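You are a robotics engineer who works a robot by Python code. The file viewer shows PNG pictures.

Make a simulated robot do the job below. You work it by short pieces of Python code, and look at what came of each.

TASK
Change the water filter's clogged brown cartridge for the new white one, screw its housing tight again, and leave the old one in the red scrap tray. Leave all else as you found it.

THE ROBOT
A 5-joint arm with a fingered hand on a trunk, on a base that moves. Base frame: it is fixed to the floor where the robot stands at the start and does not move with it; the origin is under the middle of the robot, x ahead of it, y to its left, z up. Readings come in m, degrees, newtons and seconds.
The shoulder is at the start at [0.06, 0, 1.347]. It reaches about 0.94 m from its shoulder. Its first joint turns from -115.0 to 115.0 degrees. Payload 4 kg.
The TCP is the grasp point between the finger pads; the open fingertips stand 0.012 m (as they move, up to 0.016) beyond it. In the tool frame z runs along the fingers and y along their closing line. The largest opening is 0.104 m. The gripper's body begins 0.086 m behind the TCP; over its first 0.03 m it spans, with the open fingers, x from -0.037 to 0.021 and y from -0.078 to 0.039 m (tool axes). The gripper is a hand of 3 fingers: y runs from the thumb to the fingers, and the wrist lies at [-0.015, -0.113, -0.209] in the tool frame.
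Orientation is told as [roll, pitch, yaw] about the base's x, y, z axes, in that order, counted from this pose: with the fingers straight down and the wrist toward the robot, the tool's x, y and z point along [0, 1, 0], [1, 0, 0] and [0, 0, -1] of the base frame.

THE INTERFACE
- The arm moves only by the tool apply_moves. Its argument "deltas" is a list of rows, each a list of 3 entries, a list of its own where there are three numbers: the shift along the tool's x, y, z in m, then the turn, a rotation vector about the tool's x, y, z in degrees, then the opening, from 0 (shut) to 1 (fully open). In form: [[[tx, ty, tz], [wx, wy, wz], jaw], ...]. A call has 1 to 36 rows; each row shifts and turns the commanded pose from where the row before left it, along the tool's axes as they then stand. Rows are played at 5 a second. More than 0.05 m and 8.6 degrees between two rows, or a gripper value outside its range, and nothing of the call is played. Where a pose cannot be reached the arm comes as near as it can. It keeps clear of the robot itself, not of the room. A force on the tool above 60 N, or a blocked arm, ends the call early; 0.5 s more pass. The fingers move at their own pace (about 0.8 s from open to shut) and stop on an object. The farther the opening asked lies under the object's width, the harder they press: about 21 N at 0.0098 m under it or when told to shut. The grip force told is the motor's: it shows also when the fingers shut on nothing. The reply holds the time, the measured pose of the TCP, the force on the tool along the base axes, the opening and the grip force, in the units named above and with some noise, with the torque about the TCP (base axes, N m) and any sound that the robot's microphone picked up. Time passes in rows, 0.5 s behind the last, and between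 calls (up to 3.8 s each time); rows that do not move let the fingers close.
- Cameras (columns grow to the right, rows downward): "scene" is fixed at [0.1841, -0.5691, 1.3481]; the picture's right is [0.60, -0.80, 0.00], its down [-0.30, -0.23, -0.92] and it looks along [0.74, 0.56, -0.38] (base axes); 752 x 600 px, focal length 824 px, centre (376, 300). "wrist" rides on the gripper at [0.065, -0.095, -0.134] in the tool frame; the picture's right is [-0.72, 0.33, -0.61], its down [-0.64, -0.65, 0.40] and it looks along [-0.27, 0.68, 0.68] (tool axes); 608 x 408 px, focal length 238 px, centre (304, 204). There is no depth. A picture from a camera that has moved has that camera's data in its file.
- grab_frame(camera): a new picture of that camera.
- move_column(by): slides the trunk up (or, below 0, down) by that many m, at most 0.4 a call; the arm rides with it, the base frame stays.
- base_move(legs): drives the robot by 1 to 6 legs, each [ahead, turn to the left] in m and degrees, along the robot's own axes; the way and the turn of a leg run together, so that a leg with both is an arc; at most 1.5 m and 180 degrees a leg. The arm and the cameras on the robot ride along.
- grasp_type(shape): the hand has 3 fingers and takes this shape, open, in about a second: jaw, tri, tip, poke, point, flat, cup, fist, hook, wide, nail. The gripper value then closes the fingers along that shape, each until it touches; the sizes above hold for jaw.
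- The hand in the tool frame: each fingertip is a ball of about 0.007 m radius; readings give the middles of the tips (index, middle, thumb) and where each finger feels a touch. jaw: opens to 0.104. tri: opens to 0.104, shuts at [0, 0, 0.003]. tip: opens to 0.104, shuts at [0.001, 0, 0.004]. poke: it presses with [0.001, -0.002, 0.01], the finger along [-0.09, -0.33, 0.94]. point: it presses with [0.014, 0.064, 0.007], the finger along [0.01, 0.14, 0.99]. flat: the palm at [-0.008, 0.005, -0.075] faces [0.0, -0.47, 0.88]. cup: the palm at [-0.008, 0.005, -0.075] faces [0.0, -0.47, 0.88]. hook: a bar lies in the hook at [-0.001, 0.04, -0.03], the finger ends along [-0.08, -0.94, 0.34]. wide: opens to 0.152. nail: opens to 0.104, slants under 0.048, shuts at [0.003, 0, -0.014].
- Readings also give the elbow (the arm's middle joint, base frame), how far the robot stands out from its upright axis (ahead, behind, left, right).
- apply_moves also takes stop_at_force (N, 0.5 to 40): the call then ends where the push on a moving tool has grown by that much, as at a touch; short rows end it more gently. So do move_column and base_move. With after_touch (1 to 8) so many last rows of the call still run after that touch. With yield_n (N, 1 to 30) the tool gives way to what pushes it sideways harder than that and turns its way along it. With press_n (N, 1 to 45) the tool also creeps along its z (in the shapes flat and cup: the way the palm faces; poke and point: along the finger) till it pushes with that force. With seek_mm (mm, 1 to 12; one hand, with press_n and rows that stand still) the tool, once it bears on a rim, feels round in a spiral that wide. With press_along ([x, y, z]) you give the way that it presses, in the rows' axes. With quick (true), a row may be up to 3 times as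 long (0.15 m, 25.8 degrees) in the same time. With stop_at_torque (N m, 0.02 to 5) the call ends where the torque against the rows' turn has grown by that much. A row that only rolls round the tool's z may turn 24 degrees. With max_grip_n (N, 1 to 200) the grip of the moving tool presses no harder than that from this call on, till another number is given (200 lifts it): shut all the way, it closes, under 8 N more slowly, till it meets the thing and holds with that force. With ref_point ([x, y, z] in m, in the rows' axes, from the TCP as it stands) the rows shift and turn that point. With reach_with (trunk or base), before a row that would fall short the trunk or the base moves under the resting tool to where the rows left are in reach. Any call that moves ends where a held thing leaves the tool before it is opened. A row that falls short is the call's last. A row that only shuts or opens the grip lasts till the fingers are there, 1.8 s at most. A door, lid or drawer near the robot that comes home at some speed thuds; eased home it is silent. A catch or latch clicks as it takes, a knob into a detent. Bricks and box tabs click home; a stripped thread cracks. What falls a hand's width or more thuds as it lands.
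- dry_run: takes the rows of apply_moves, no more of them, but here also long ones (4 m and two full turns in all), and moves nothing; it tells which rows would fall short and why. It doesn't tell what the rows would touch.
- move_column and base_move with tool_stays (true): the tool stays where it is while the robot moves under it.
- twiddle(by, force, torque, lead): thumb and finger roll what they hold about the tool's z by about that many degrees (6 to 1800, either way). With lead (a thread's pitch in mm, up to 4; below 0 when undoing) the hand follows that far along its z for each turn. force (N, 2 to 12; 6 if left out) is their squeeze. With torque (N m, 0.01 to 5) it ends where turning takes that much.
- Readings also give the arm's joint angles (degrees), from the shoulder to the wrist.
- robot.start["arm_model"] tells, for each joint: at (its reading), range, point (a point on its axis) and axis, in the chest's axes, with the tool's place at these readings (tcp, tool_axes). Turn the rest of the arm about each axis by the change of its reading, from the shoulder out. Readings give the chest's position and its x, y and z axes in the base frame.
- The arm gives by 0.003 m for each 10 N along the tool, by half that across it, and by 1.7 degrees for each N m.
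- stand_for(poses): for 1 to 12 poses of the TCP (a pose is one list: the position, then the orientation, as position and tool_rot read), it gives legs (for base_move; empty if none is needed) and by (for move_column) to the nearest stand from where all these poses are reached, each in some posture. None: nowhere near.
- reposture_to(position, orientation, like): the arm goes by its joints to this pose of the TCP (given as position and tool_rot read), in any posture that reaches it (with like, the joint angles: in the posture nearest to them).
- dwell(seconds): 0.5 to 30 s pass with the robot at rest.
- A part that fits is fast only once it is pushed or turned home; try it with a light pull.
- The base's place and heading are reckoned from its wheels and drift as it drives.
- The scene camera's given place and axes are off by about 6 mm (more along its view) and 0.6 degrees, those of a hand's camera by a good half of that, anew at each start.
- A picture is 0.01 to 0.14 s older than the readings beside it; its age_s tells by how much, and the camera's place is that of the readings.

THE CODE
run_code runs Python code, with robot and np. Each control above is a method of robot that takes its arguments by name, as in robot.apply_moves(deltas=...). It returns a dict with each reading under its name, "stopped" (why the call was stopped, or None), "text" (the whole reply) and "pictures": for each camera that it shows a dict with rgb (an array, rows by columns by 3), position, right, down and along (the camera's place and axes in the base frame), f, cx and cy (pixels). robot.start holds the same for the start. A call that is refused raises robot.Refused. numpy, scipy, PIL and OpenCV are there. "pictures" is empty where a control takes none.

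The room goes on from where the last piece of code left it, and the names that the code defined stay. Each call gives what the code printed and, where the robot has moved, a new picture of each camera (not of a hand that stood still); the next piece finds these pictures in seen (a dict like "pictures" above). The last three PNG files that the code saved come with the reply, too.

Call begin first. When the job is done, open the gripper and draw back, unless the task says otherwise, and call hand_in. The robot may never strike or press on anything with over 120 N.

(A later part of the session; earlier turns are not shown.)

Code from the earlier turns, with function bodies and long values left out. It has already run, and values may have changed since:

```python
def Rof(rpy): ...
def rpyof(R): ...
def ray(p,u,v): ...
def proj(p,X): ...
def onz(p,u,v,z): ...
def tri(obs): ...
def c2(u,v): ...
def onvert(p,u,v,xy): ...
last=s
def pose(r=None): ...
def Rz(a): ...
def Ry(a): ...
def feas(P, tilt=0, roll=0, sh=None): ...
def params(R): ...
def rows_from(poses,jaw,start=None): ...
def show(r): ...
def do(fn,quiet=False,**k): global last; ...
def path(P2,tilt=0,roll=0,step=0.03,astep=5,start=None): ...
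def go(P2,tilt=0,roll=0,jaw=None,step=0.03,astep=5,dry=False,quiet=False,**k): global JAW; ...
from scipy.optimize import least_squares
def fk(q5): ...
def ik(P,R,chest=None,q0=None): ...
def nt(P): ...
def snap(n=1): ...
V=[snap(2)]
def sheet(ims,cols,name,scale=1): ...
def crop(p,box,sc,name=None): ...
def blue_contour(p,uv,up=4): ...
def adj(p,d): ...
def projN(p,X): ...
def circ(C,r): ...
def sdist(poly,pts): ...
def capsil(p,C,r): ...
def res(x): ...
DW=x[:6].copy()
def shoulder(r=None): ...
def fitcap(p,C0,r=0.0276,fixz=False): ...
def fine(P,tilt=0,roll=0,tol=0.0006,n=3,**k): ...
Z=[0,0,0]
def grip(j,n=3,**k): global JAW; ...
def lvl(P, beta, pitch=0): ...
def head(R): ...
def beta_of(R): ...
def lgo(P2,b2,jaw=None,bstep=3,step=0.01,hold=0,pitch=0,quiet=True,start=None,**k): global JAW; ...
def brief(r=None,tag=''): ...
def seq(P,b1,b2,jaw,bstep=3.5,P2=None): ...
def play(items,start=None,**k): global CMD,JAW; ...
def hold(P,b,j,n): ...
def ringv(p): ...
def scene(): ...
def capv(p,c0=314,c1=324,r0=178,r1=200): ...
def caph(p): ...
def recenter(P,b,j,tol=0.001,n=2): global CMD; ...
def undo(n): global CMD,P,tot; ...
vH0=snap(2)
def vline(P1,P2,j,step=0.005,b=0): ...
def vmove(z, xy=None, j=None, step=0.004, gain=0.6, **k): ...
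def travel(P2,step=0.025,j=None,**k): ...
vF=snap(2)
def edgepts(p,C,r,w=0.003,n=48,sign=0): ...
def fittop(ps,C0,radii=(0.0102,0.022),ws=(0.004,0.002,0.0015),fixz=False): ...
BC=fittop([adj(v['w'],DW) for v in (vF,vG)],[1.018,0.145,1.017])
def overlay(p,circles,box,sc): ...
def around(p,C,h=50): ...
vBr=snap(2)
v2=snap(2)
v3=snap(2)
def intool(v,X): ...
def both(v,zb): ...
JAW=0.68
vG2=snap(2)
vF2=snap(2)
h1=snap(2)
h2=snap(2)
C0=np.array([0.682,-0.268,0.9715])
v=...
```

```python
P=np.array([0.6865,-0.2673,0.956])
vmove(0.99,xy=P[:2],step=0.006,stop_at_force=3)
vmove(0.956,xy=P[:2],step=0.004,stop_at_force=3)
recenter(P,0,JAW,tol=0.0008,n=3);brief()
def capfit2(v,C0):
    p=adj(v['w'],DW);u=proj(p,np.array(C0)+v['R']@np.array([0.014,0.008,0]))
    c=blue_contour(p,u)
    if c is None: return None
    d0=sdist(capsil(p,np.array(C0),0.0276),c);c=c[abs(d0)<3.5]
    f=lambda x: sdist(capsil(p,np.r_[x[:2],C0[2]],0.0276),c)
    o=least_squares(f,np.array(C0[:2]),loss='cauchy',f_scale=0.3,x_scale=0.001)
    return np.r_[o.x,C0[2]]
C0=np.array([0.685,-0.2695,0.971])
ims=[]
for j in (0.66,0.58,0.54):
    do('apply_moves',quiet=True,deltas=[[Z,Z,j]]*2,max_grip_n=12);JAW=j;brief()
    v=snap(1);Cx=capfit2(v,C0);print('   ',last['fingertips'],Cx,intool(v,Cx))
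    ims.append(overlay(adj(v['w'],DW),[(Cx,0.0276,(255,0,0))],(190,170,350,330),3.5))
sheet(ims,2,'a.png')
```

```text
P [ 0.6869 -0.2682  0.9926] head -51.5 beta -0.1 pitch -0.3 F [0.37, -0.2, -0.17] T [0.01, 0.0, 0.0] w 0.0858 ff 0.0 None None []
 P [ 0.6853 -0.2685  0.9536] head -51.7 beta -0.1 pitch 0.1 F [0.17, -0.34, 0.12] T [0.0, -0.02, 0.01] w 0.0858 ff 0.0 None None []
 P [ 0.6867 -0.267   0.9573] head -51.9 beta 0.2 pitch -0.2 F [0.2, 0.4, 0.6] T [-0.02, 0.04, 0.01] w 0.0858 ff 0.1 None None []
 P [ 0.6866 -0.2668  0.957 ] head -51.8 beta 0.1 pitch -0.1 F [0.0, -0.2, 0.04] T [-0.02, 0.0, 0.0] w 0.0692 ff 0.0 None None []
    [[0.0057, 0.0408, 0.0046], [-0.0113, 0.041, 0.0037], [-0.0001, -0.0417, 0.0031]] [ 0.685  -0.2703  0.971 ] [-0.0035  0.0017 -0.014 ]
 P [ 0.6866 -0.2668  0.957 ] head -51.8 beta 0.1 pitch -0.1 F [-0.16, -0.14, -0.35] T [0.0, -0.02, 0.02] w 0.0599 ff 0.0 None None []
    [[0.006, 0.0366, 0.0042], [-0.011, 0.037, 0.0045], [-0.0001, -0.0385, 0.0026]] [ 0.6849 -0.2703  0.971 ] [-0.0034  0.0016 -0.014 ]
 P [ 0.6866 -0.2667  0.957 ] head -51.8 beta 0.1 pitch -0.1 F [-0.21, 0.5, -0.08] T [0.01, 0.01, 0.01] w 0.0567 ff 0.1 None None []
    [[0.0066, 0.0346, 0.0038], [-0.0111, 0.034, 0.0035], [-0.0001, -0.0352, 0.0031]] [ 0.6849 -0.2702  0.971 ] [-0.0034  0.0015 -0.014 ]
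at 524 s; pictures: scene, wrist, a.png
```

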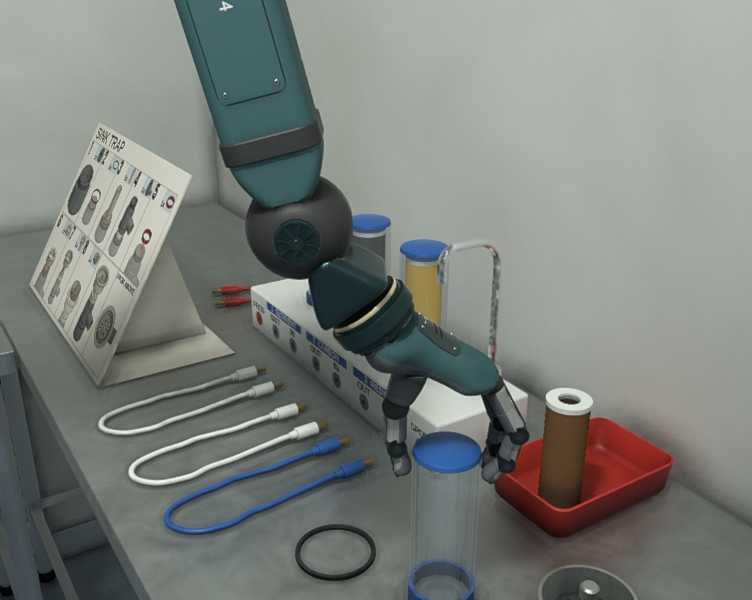

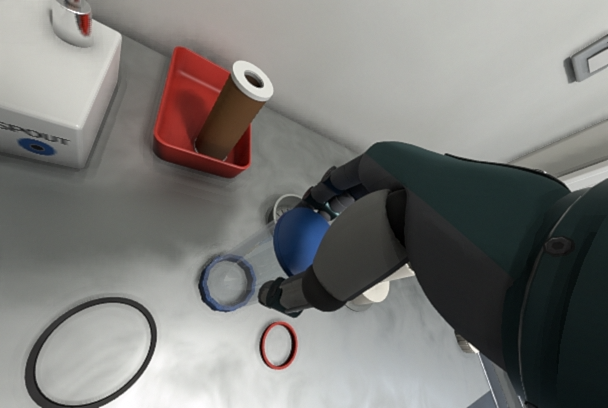

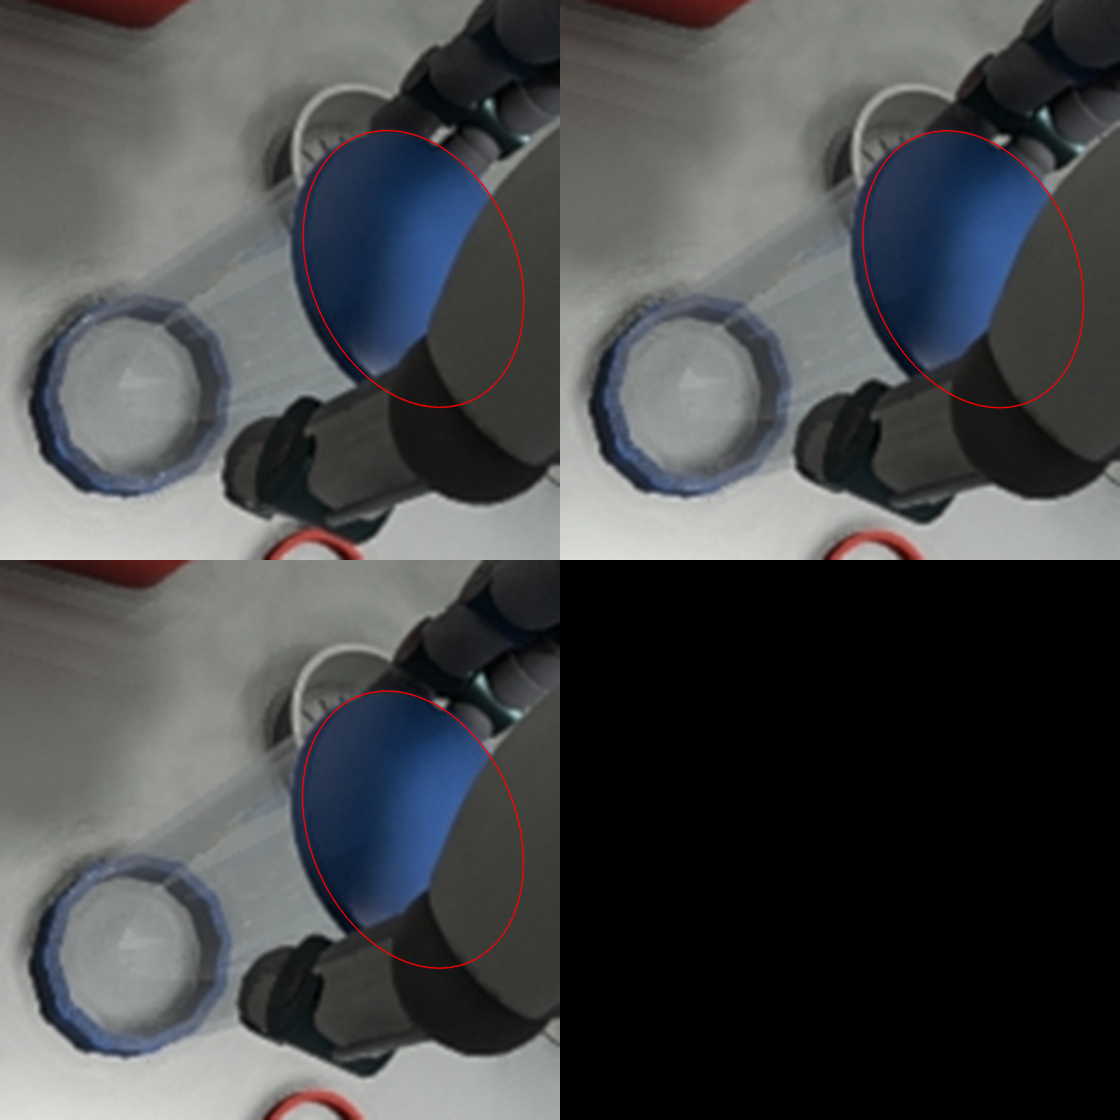

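```python
for j in (0.505,0.47,0.435,0.40):
    do('apply_moves',quiet=True,deltas=[[Z,Z,j]]*2,max_grip_n=13);JAW=j;brief()
    v=snap(1);Cx=capfit2(v,C0);print('   ',last['fingertips'],Cx,intool(v,Cx))
    if np.linalg.norm(Cx-C0)>0.005:break
hg=v
if last['finger_force']>7: 
    vmove(0.99,gain=0,step=0.004)
v=snap(1)
sheet([crop(x['w'],(190,170,350,330),4) for x in (hg,v)],2,'a.png')
```

```text
P [ 0.6867 -0.2668  0.9568] head -51.8 beta 0.1 pitch -0.1 F [0.03, 0.05, -0.08] T [-0.02, -0.04, -0.03] w 0.0518 ff 2.0 [[0.005, 0.026, 0.0036], [-0.0088, 0.0275, 0.0041], [-0.0007, -0.0277, 0.0037]] None []
    [[0.0064, 0.0327, 0.0037], [-0.0103, 0.0331, 0.004], [0.0003, -0.035, 0.0028]] [ 0.6849 -0.27    0.971 ] [-0.0034  0.0014 -0.0141]
 P [ 0.6862 -0.266   0.9568] head -51.8 beta 0.1 pitch -0.1 F [0.17, 0.11, 0.12] T [0.02, -0.01, 0.0] w 0.0507 ff 4.5 [[0.005, 0.0277, 0.0041], [-0.0086, 0.0268, 0.0042], [-0.0007, -0.0292, 0.0027]] None []
    [[0.0065, 0.0321, 0.0038], [-0.0113, 0.0324, 0.0038], [-0.0002, -0.034, 0.0031]] [ 0.6847 -0.2702  0.971 ] [-0.0036  0.0023 -0.0139]
 P [ 0.6862 -0.2661  0.957 ] head -51.8 beta 0.1 pitch -0.1 F [-0.36, -0.02, 0.18] T [0.01, 0.0, 0.02] w 0.0492 ff 9.1 [[0.0049, 0.0271, 0.004], [-0.0104, 0.0267, 0.0039], [-0.0012, -0.0279, 0.0028]] None []
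    [[0.0064, 0.0309, 0.0047], [-0.0113, 0.0324, 0.0038], [-0.0002, -0.034, 0.0031]] [ 0.6844 -0.2702  0.971 ] [-0.0039  0.0022 -0.014 ]
 P [ 0.6862 -0.2661  0.9571] head -51.8 beta 0.1 pitch -0.1 F [-0.12, 0.2, 0.12] T [0.0, -0.04, 0.02] w 0.0485 ff 12.9 [[0.0051, 0.0276, 0.0038], [-0.0099, 0.0281, 0.0043], [-0.0019, -0.0279, 0.0027]] None []
    [[0.0064, 0.0309, 0.0047], [-0.0113, 0.0324, 0.0038], [0.0001, -0.0329, 0.0033]] [ 0.6844 -0.2706  0.971 ] [-0.004   0.0026 -0.014 ]
 P [ 0.6873 -0.2656  0.9905] head -51.8 beta 0.2 pitch -0.1 F [-0.25, -0.12, -0.94] T [0.0, -0.01, 0.01] w 0.0483 ff 12.8 [[0.0062, 0.0273, 0.0039], [-0.0099, 0.0276, 0.0046], [-0.0025, -0.0283, 0.0026]] None []
at 533 s; pictures: scene, wrist, a.png
```

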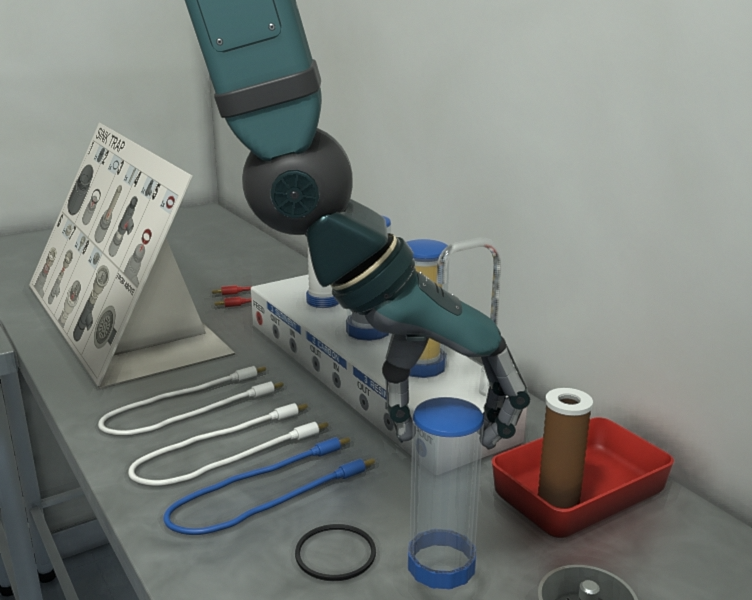

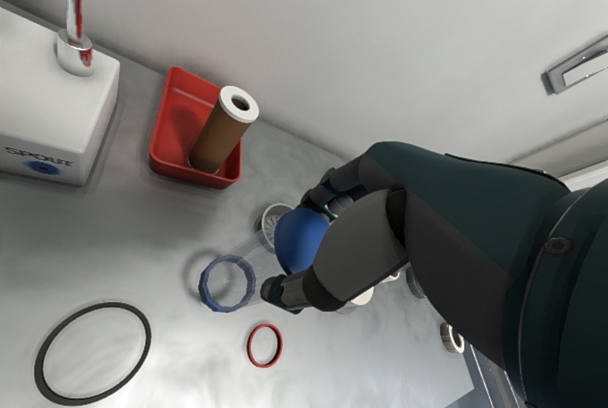

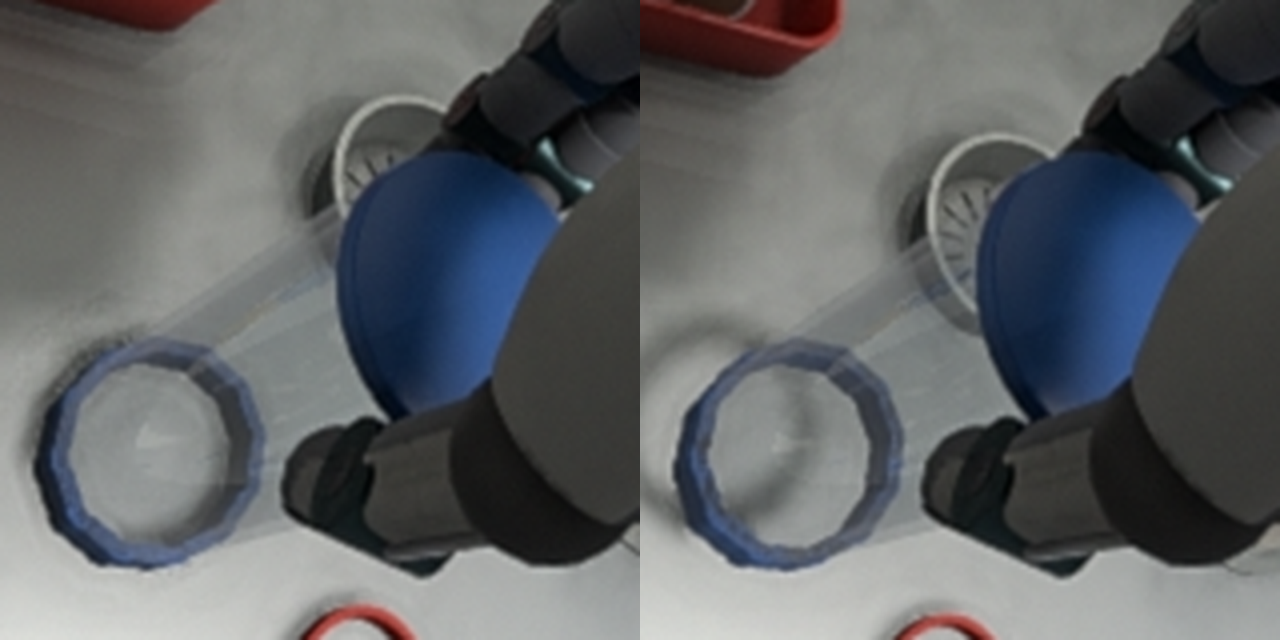

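```python
travel([0.69,-0.255,1.23],step=0.025)
travel([0.87,0.02,1.24],step=0.03)
travel([1.0158,0.149,1.225],step=0.025)
AXH=np.array([1.0158,0.149])
vmove(1.174,xy=AXH,step=0.005,stop_at_force=3)
P=np.r_[AXH,1.172];recenter(P,0,JAW,tol=0.001,n=2);brief()
v=snap(2)
def view2(v,r0=170):
    p=adj(v['w'],DW)
    return [crop(v['s'],(288,r0,358,r0+70),9),crop(p,(185,245,265,325),7.875)]
sheet(view2(v),2,'a.png')
```

```text
P [ 0.6876 -0.2573  1.2273] head -50.6 beta 0.0 pitch 0.0 F [-0.23, -0.06, -0.76] T [0.05, -0.01, 0.01] w 0.0483 ff 13.0 [[0.0049, 0.0271, 0.0037], [-0.0096, 0.027, 0.004], [-0.0024, -0.0287, 0.0026]] None []
 P [0.868  0.0201 1.2439] head -17.2 beta 0.1 pitch 0.1 F [0.18, 0.11, -0.79] T [0.0, -0.01, 0.01] w 0.0479 ff 13.0 [[0.0043, 0.0259, 0.004], [-0.0088, 0.0274, 0.0037], [-0.0015, -0.028, 0.0034]] None []
 P [1.0157 0.1532 1.2264] head -3.1 beta 0.0 pitch 0.0 F [0.04, -0.09, -1.28] T [0.01, -0.02, 0.0] w 0.0479 ff 12.7 [[0.0057, 0.0253, 0.004], [-0.009, 0.0261, 0.0032], [-0.002, -0.0288, 0.0035]] None []
 P [1.0136 0.1508 1.1729] head -3.2 beta 0.0 pitch 0.2 F [-0.21, 0.34, -1.41] T [0.03, -0.01, -0.03] w 0.0479 ff 12.6 [[0.0049, 0.0263, 0.0036], [-0.0089, 0.0262, 0.0043], [-0.002, -0.028, 0.0026]] None []
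 P [1.0154 0.1487 1.1716] head -3.5 beta 0.1 pitch -0.1 F [-0.1, 1.0, -1.9] T [0.01, 0.0, 0.0] w 0.0479 ff 12.7 [[0.0049, 0.0267, 0.0036], [-0.0099, 0.0264, 0.0035], [-0.0022, -0.0281, 0.0032]] None []
at 549 s; pictures: scene, wrist, a.png
```

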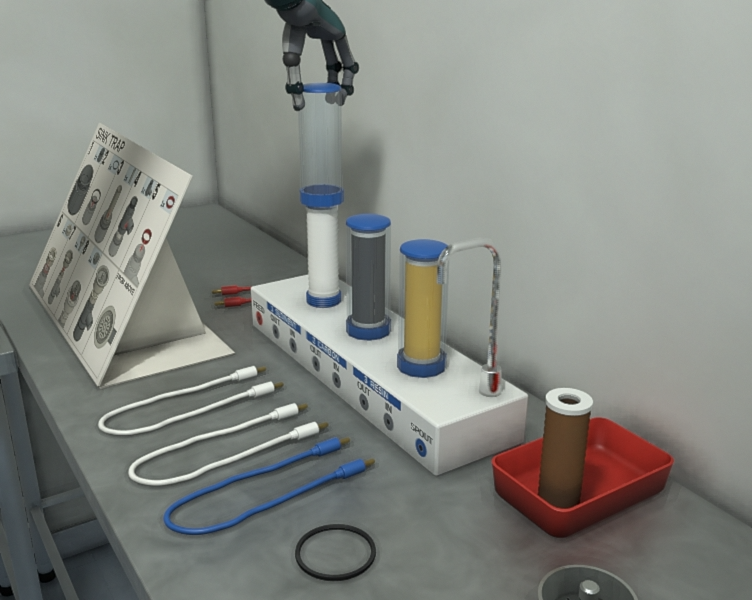

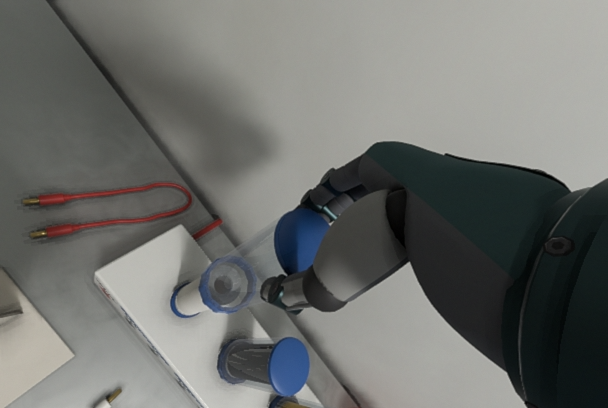

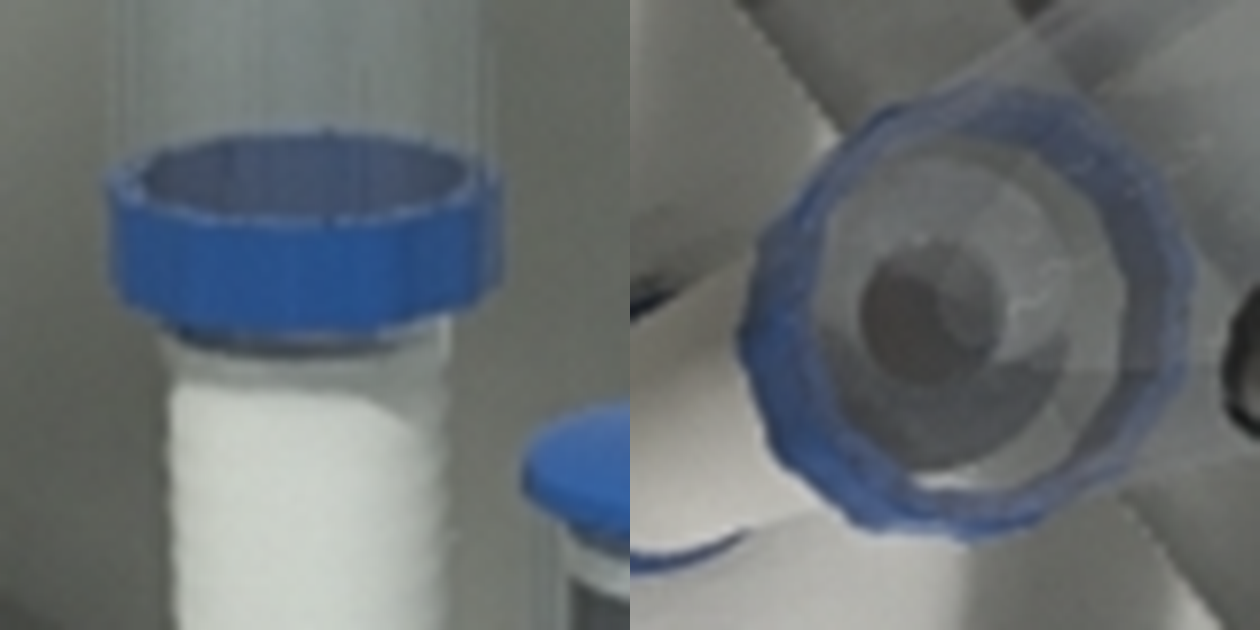

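```python
vs=[]
for z,st,g in ((1.15,0.0015,0),(1.11,0.003,0.5),(1.07,0.003,0.5),(1.043,0.002,0.5)):
    r=vmove(z,xy=AXH,step=st,gain=g,stop_at_force=2.5);vs.append(snap(1))
    if r['stopped']:break
sheet(view2(vs[0],185)+view2(vs[-1],255),2,'a.png')
```

```text
P [1.0173 0.1475 1.151 ] head -3.5 beta 0.0 pitch -0.1 F [-0.02, 0.13, -0.89] T [0.02, 0.0, 0.04] w 0.0479 ff 12.7 [[0.0044, 0.026, 0.0041], [-0.0105, 0.0264, 0.0038], [-0.0017, -0.0273, 0.0034]] None []
 P [1.0147 0.1489 1.1104] head -3.6 beta 0.1 pitch -0.2 F [0.27, -0.19, -0.99] T [0.01, 0.01, -0.01] w 0.0479 ff 12.9 [[0.0045, 0.0256, 0.0045], [-0.0098, 0.0268, 0.0036], [-0.0025, -0.028, 0.0033]] None []
 P [1.0165 0.1501 1.0709] head -3.0 beta -0.2 pitch 0.0 F [0.14, -0.17, -1.05] T [0.01, -0.04, 0.0] w 0.0479 ff 13.2 [[0.0054, 0.0265, 0.0041], [-0.0102, 0.0271, 0.004], [-0.0023, -0.0286, 0.0034]] None []
 P [1.0158 0.1492 1.0411] head -3.4 beta -0.1 pitch 0.1 F [0.13, 0.09, -1.26] T [0.0, 0.01, 0.02] w 0.0476 ff 13.3 [[0.0041, 0.0261, 0.0041], [-0.0101, 0.0263, 0.004], [-0.0027, -0.0287, 0.003]] None []
at 565 s; pictures: scene, wrist, a.png
```

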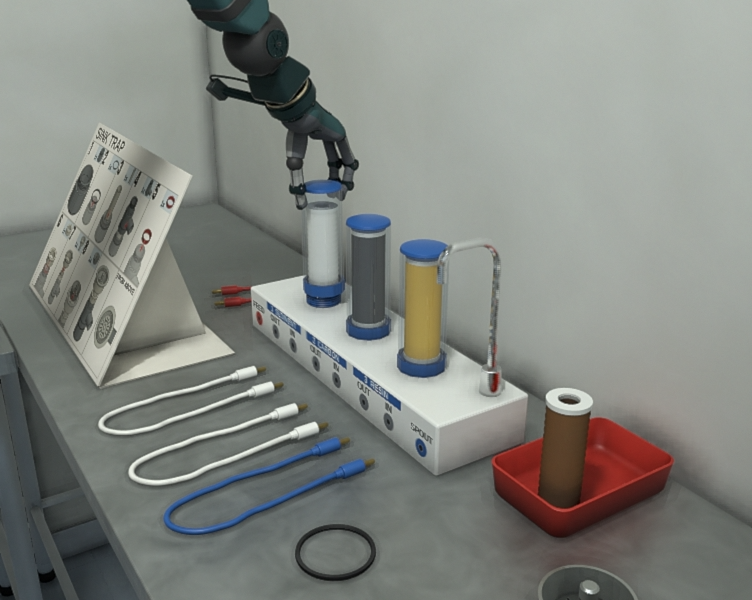

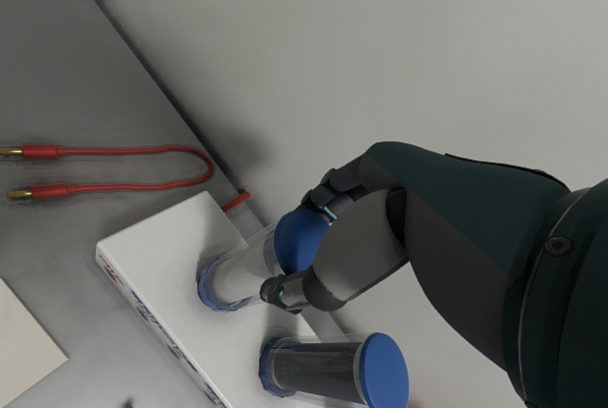

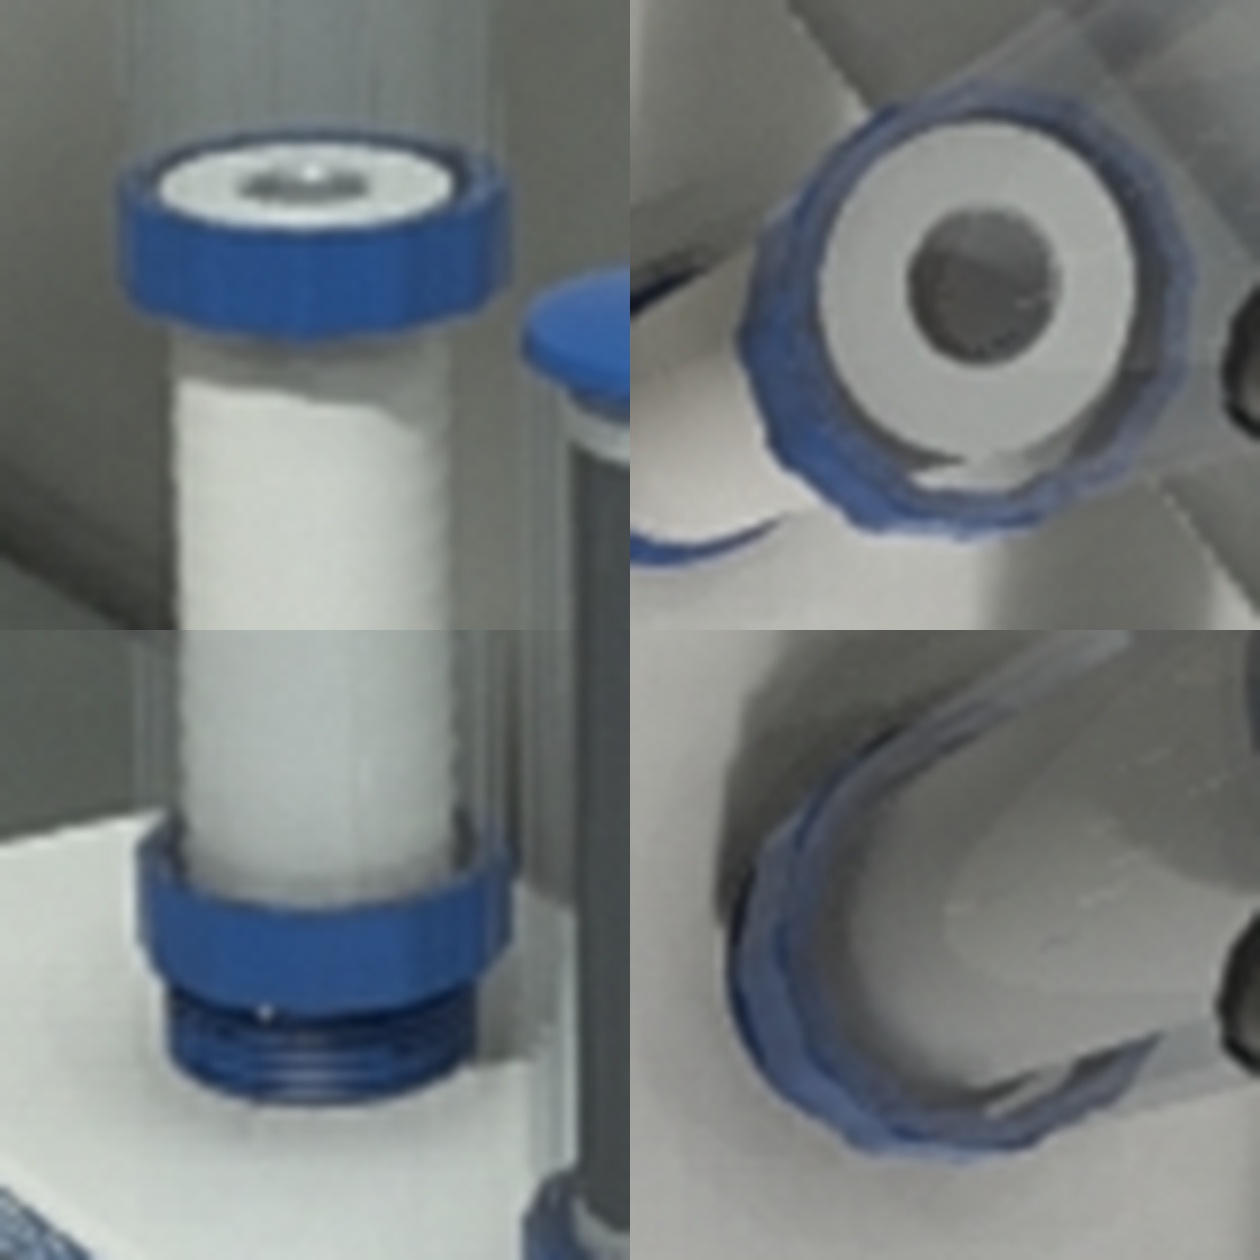

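```python
vmove(1.024,xy=AXH,step=0.0008,gain=0,stop_at_force=3)
do('dwell',quiet=True,seconds=1);brief()
v=snap(1);print(caph(v['s']))
sheet(view2(v,255)+view2(vH0,255),2,'a.png')
```

```text
P [1.0171 0.15   1.0328] head -3.4 beta -0.1 pitch 0.0 F [1.0, 2.4, -2.1] T [-0.01, 0.03, 0.02] w 0.0481 ff 12.5 [[0.0056, 0.0276, 0.0031], [-0.01, 0.0283, 0.0035], [-0.0018, -0.0279, 0.0031]] stopped in row 14: the force on the tool changed by as much as was asked; the commanded pose now lies on the row's line, as far along as the tool got []
 P [1.0167 0.1496 1.0323] head -3.3 beta -0.1 pitch 0.1 F [1.82, 3.09, -1.83] T [-0.04, 0.04, 0.08] w 0.0486 ff 13.0 [[0.0061, 0.0266, 0.0036], [-0.0088, 0.0285, 0.0036], [-0.0013, -0.0282, 0.0039]] None []
9.37
at 570 s; pictures: scene, wrist, a.png
```

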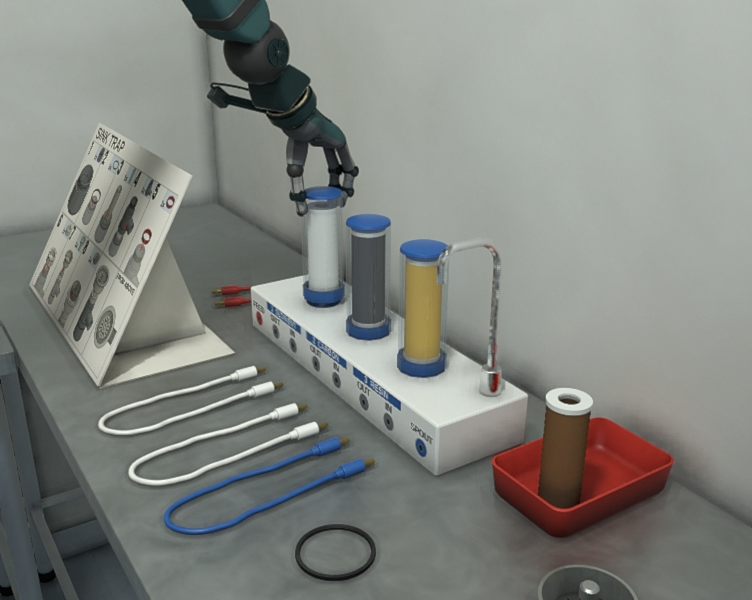

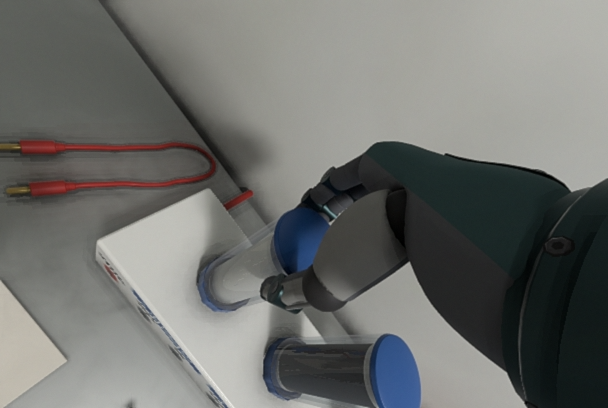

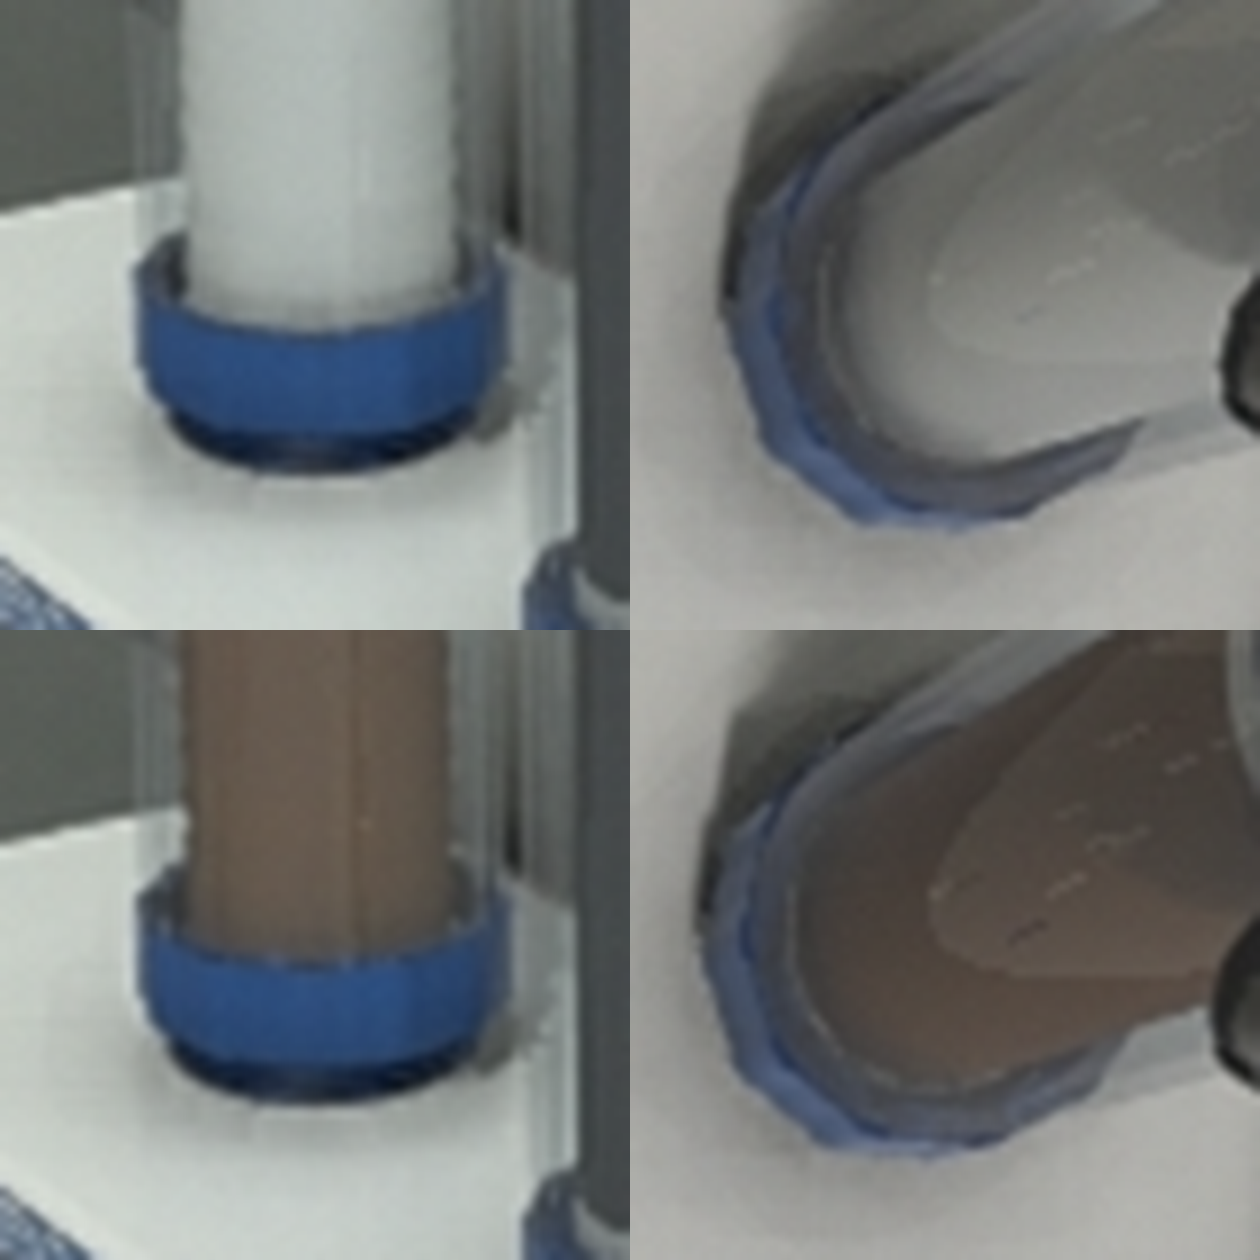

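```python
do('apply_moves',quiet=True,deltas=[[Z,Z,j] for j in (0.44,0.48,0.52,0.56,0.62,0.7,0.76,0.76)]);JAW=0.76;brief()
vmove(1.11,gain=0,step=0.008)
print(caph(scene()))
do('grasp_type',shape='tip');JAW=1.0
play(hold(pose()[0],0,0.72,3),start=pose())
P=np.array([1.0185,0.1447,1.0335])
vmove(1.06,xy=P[:2],step=0.008)
vmove(1.0335,xy=P[:2],step=0.003,stop_at_force=3)
recenter(P,0,0.72);brief()
print(caph(scene()))
```

```text
P [1.0164 0.1479 1.0329] head -3.5 beta 0.0 pitch 0.1 F [0.5, 0.73, -0.52] T [-0.02, 0.02, -0.01] w 0.0795 ff 0.2 None None []
 P [1.0172 0.1503 1.1089] head -3.5 beta 0.0 pitch 0.1 F [-0.44, -0.28, 0.07] T [0.03, 0.01, 0.0] w 0.0795 ff 0.0 None None []
9.6
t 576.1 pos [1.017, 0.1503, 1.1087] rot [0.0, -0.1, -3.5] F [0.6, -0.6, 1.0] T [0.0, 0.02, 0.02] w 0.0938 ff 0.0 stop None
    joint angles: [-13.7, 67.1, 0.0, 72.3, 0.0, 3.5, 0.0]
 P [1.0173 0.147  1.0607] head -3.3 beta -0.3 pitch -0.3 F [0.43, 0.14, -0.07] T [0.01, 0.04, 0.0] w 0.0743 ff 0.1 None None []
 P [1.018  0.1453 1.0341] head -3.9 beta 0.0 pitch 0.0 F [0.06, 0.02, -0.28] T [0.01, -0.01, 0.0] w 0.0743 ff 0.1 None None []
 P [1.018  0.1453 1.0341] head -3.9 beta 0.0 pitch 0.0 F [0.06, 0.02, -0.28] T [0.01, -0.01, 0.0] w 0.0743 ff 0.1 None None []
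9.47
at 582 s; pictures: scene, wrist
```

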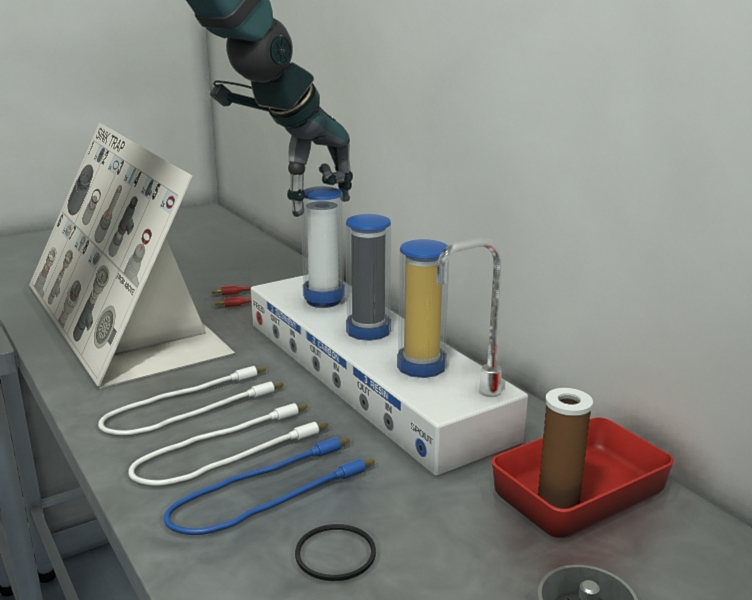

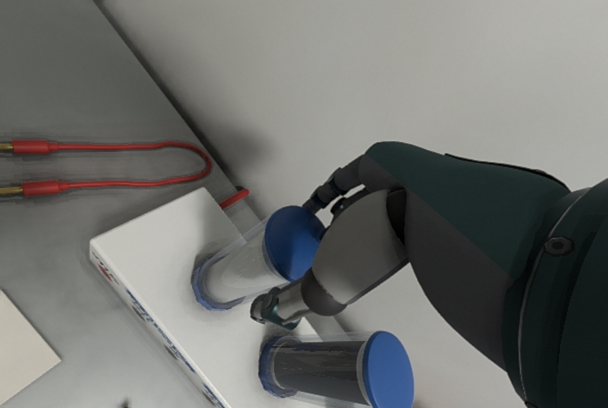

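```python
play(hold(P,0,0.6,2),max_grip_n=200)
r=do('twiddle',by=60,force=6,torque=0.25);CMD=None;JAW=0.58
print(caph(scene()))
v=snap(1);sheet(view2(v,255),2,'a.png')
```

```text
t 592.6 pos [1.0181, 0.1454, 1.034] rot [0.0, 0.0, -3.9] F [-0.2, 0.3, -0.2] T [0.02, -0.02, 0.02] w 0.0696 ff 0.0 stop None
    mean force: [0.32, -0.16, 0.0] | joint angles: [-13.3, 77.8, 0.0, 64.3, 0.0, 0.8, 0.0] | fingers rolled: 58.0 | strokes: 3
8.64
at 593 s; pictures: scene, wrist, a.png
```

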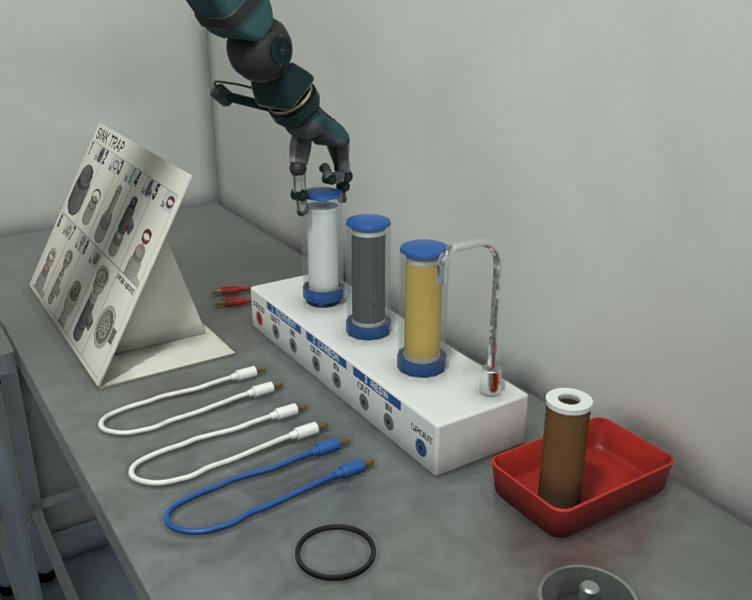

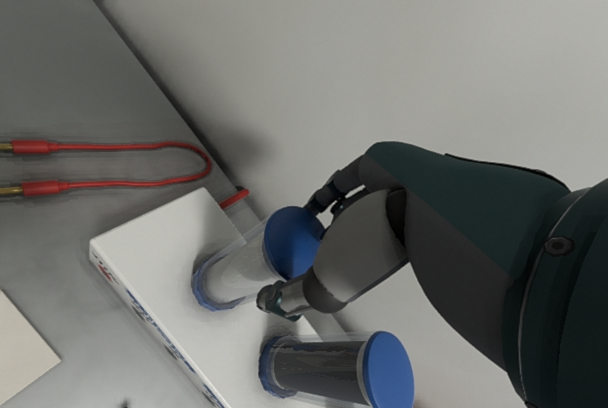

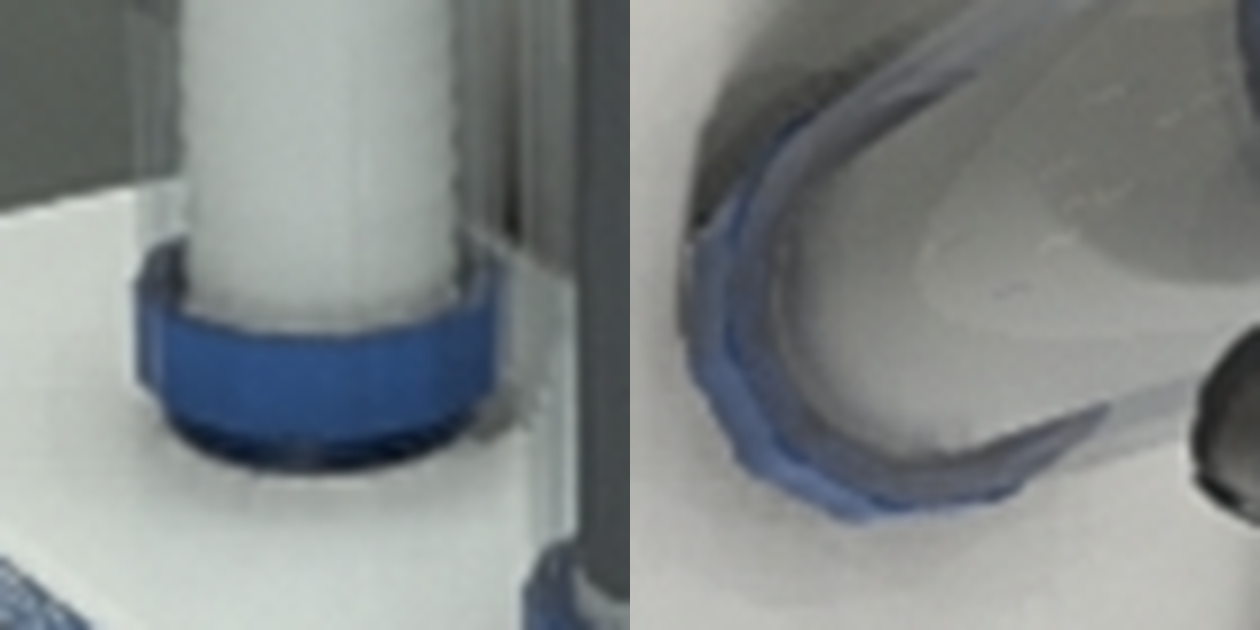

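```python
for i in range(5):
    r=do('twiddle',by=220,force=6,torque=0.25);JAW=0.66
    h=caph(scene());print('height',h)
    if r['stopped'] or h<0.6: break
    P=np.array([1.0183,0.1448,1.0255+h/1000-0.001]);recenter(P,0,0.66,tol=0.0012,n=1);brief()
v=snap(1);sheet(view2(v,255),2,'a.png')
```

```text
t 612.2 pos [1.018, 0.1454, 1.034] rot [0.0, 0.0, -3.9] F [0.1, -0.1, 0.4] T [0.0, 0.03, 0.01] w 0.0664 ff 0.0 stop None
    mean force: [0.38, -0.22, 0.16] | joint angles: [-13.3, 77.8, 0.0, 64.3, 0.0, 0.8, 0.0] | fingers rolled: 220.0 | strokes: 8
height 5.8
 P [1.0184 0.1443 1.0328] head -3.9 beta -0.0 pitch 0.1 F [-0.4, -0.6, 0.2] T [0.02, 0.02, 0.01] w 0.0655 ff 0.1 None None []
t 631.6 pos [1.018, 0.1445, 1.0327] rot [-0.1, 0.0, -3.9] F [0.5, 0.1, -0.3] T [-0.01, -0.01, 0.03] w 0.0714 ff 0.2 stop None
    mean force: [-0.05, -0.44, 0.37] | joint angles: [-13.2, 78.3, 0.0, 63.7, 0.0, 0.9, 0.0] | fingers rolled: 220.0 | strokes: 8
height 3.03
 P [1.0179 0.1449 1.0276] head -3.9 beta -0.1 pitch -0.0 F [-0.8, 0.1, 0.2] T [0.01, -0.03, -0.02] w 0.0676 ff 0.1 None None []
t 651.1 pos [1.0179, 0.1449, 1.0278] rot [-0.1, 0.0, -3.9] F [1.1, 0.5, -0.3] T [-0.01, -0.01, 0.02] w 0.0727 ff 0.0 stop None
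    mean force: [0.45, -0.14, 0.05] | joint angles: [-13.3, 78.8, 0.0, 63.3, 0.0, 0.8, 0.1] | fingers rolled: 220.0 | strokes: 8
height 0.44
at 652 s; pictures: scene, wrist, a.png
```

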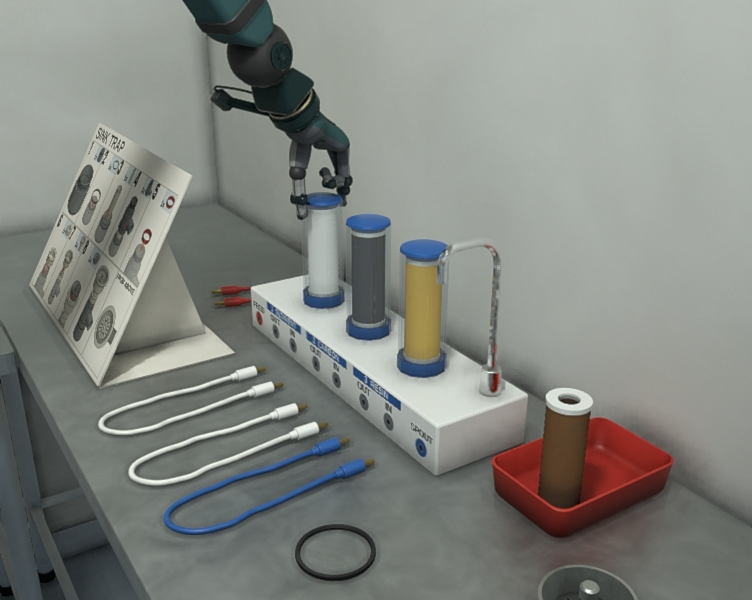

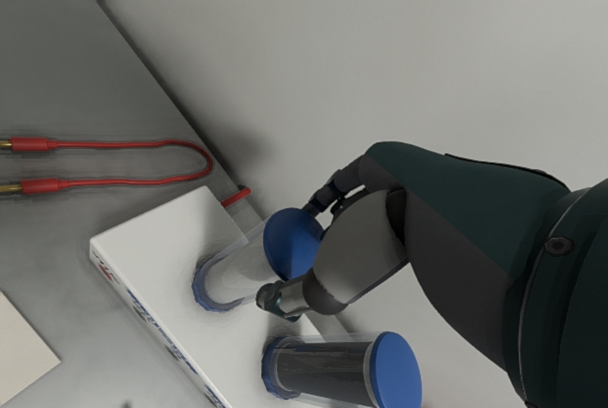

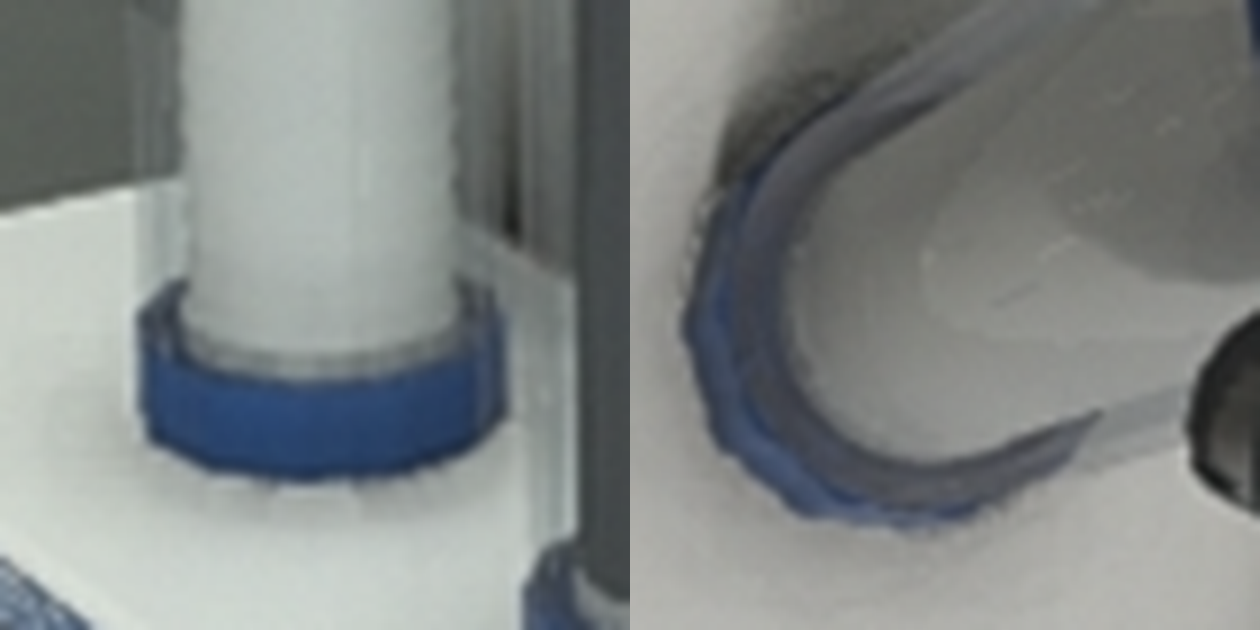

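```python
P=np.array([1.0183,0.1448,1.0258]);recenter(P,0,0.66,tol=0.0012,n=1);brief()
r=do('twiddle',by=120,force=8,torque=0.3);print(caph(scene()))
v=snap(1)
sheet(view2(v,255)+view2(V[11],255),2,'a.png')
```

```text
P [1.0177 0.1451 1.0271] head -3.9 beta -0.1 pitch -0.0 F [0.5, 0.0, -0.1] T [0.01, 0.0, 0.01] w 0.0688 ff 0.1 None None []
t 691.5 pos [1.0179, 0.1469, 1.0269] rot [-2.1, 0.0, -0.5] F [0.8, -0.4, 0.5] T [-0.03, -0.03, 0.02] w 0.0755 ff 0.0 stop it turns too hard, or the strokes slip, at about 0.06 N m
    joint angles: [-13.7, 79.2, 0.0, 62.9, 0.0, 0.8, -3.6] | fingers rolled: 91.0 | strokes: 4 | stopped: it turns too hard, or the strokes slip, at about 0.06 N m
-0.2
at 692 s; pictures: scene, wrist, a.png
```

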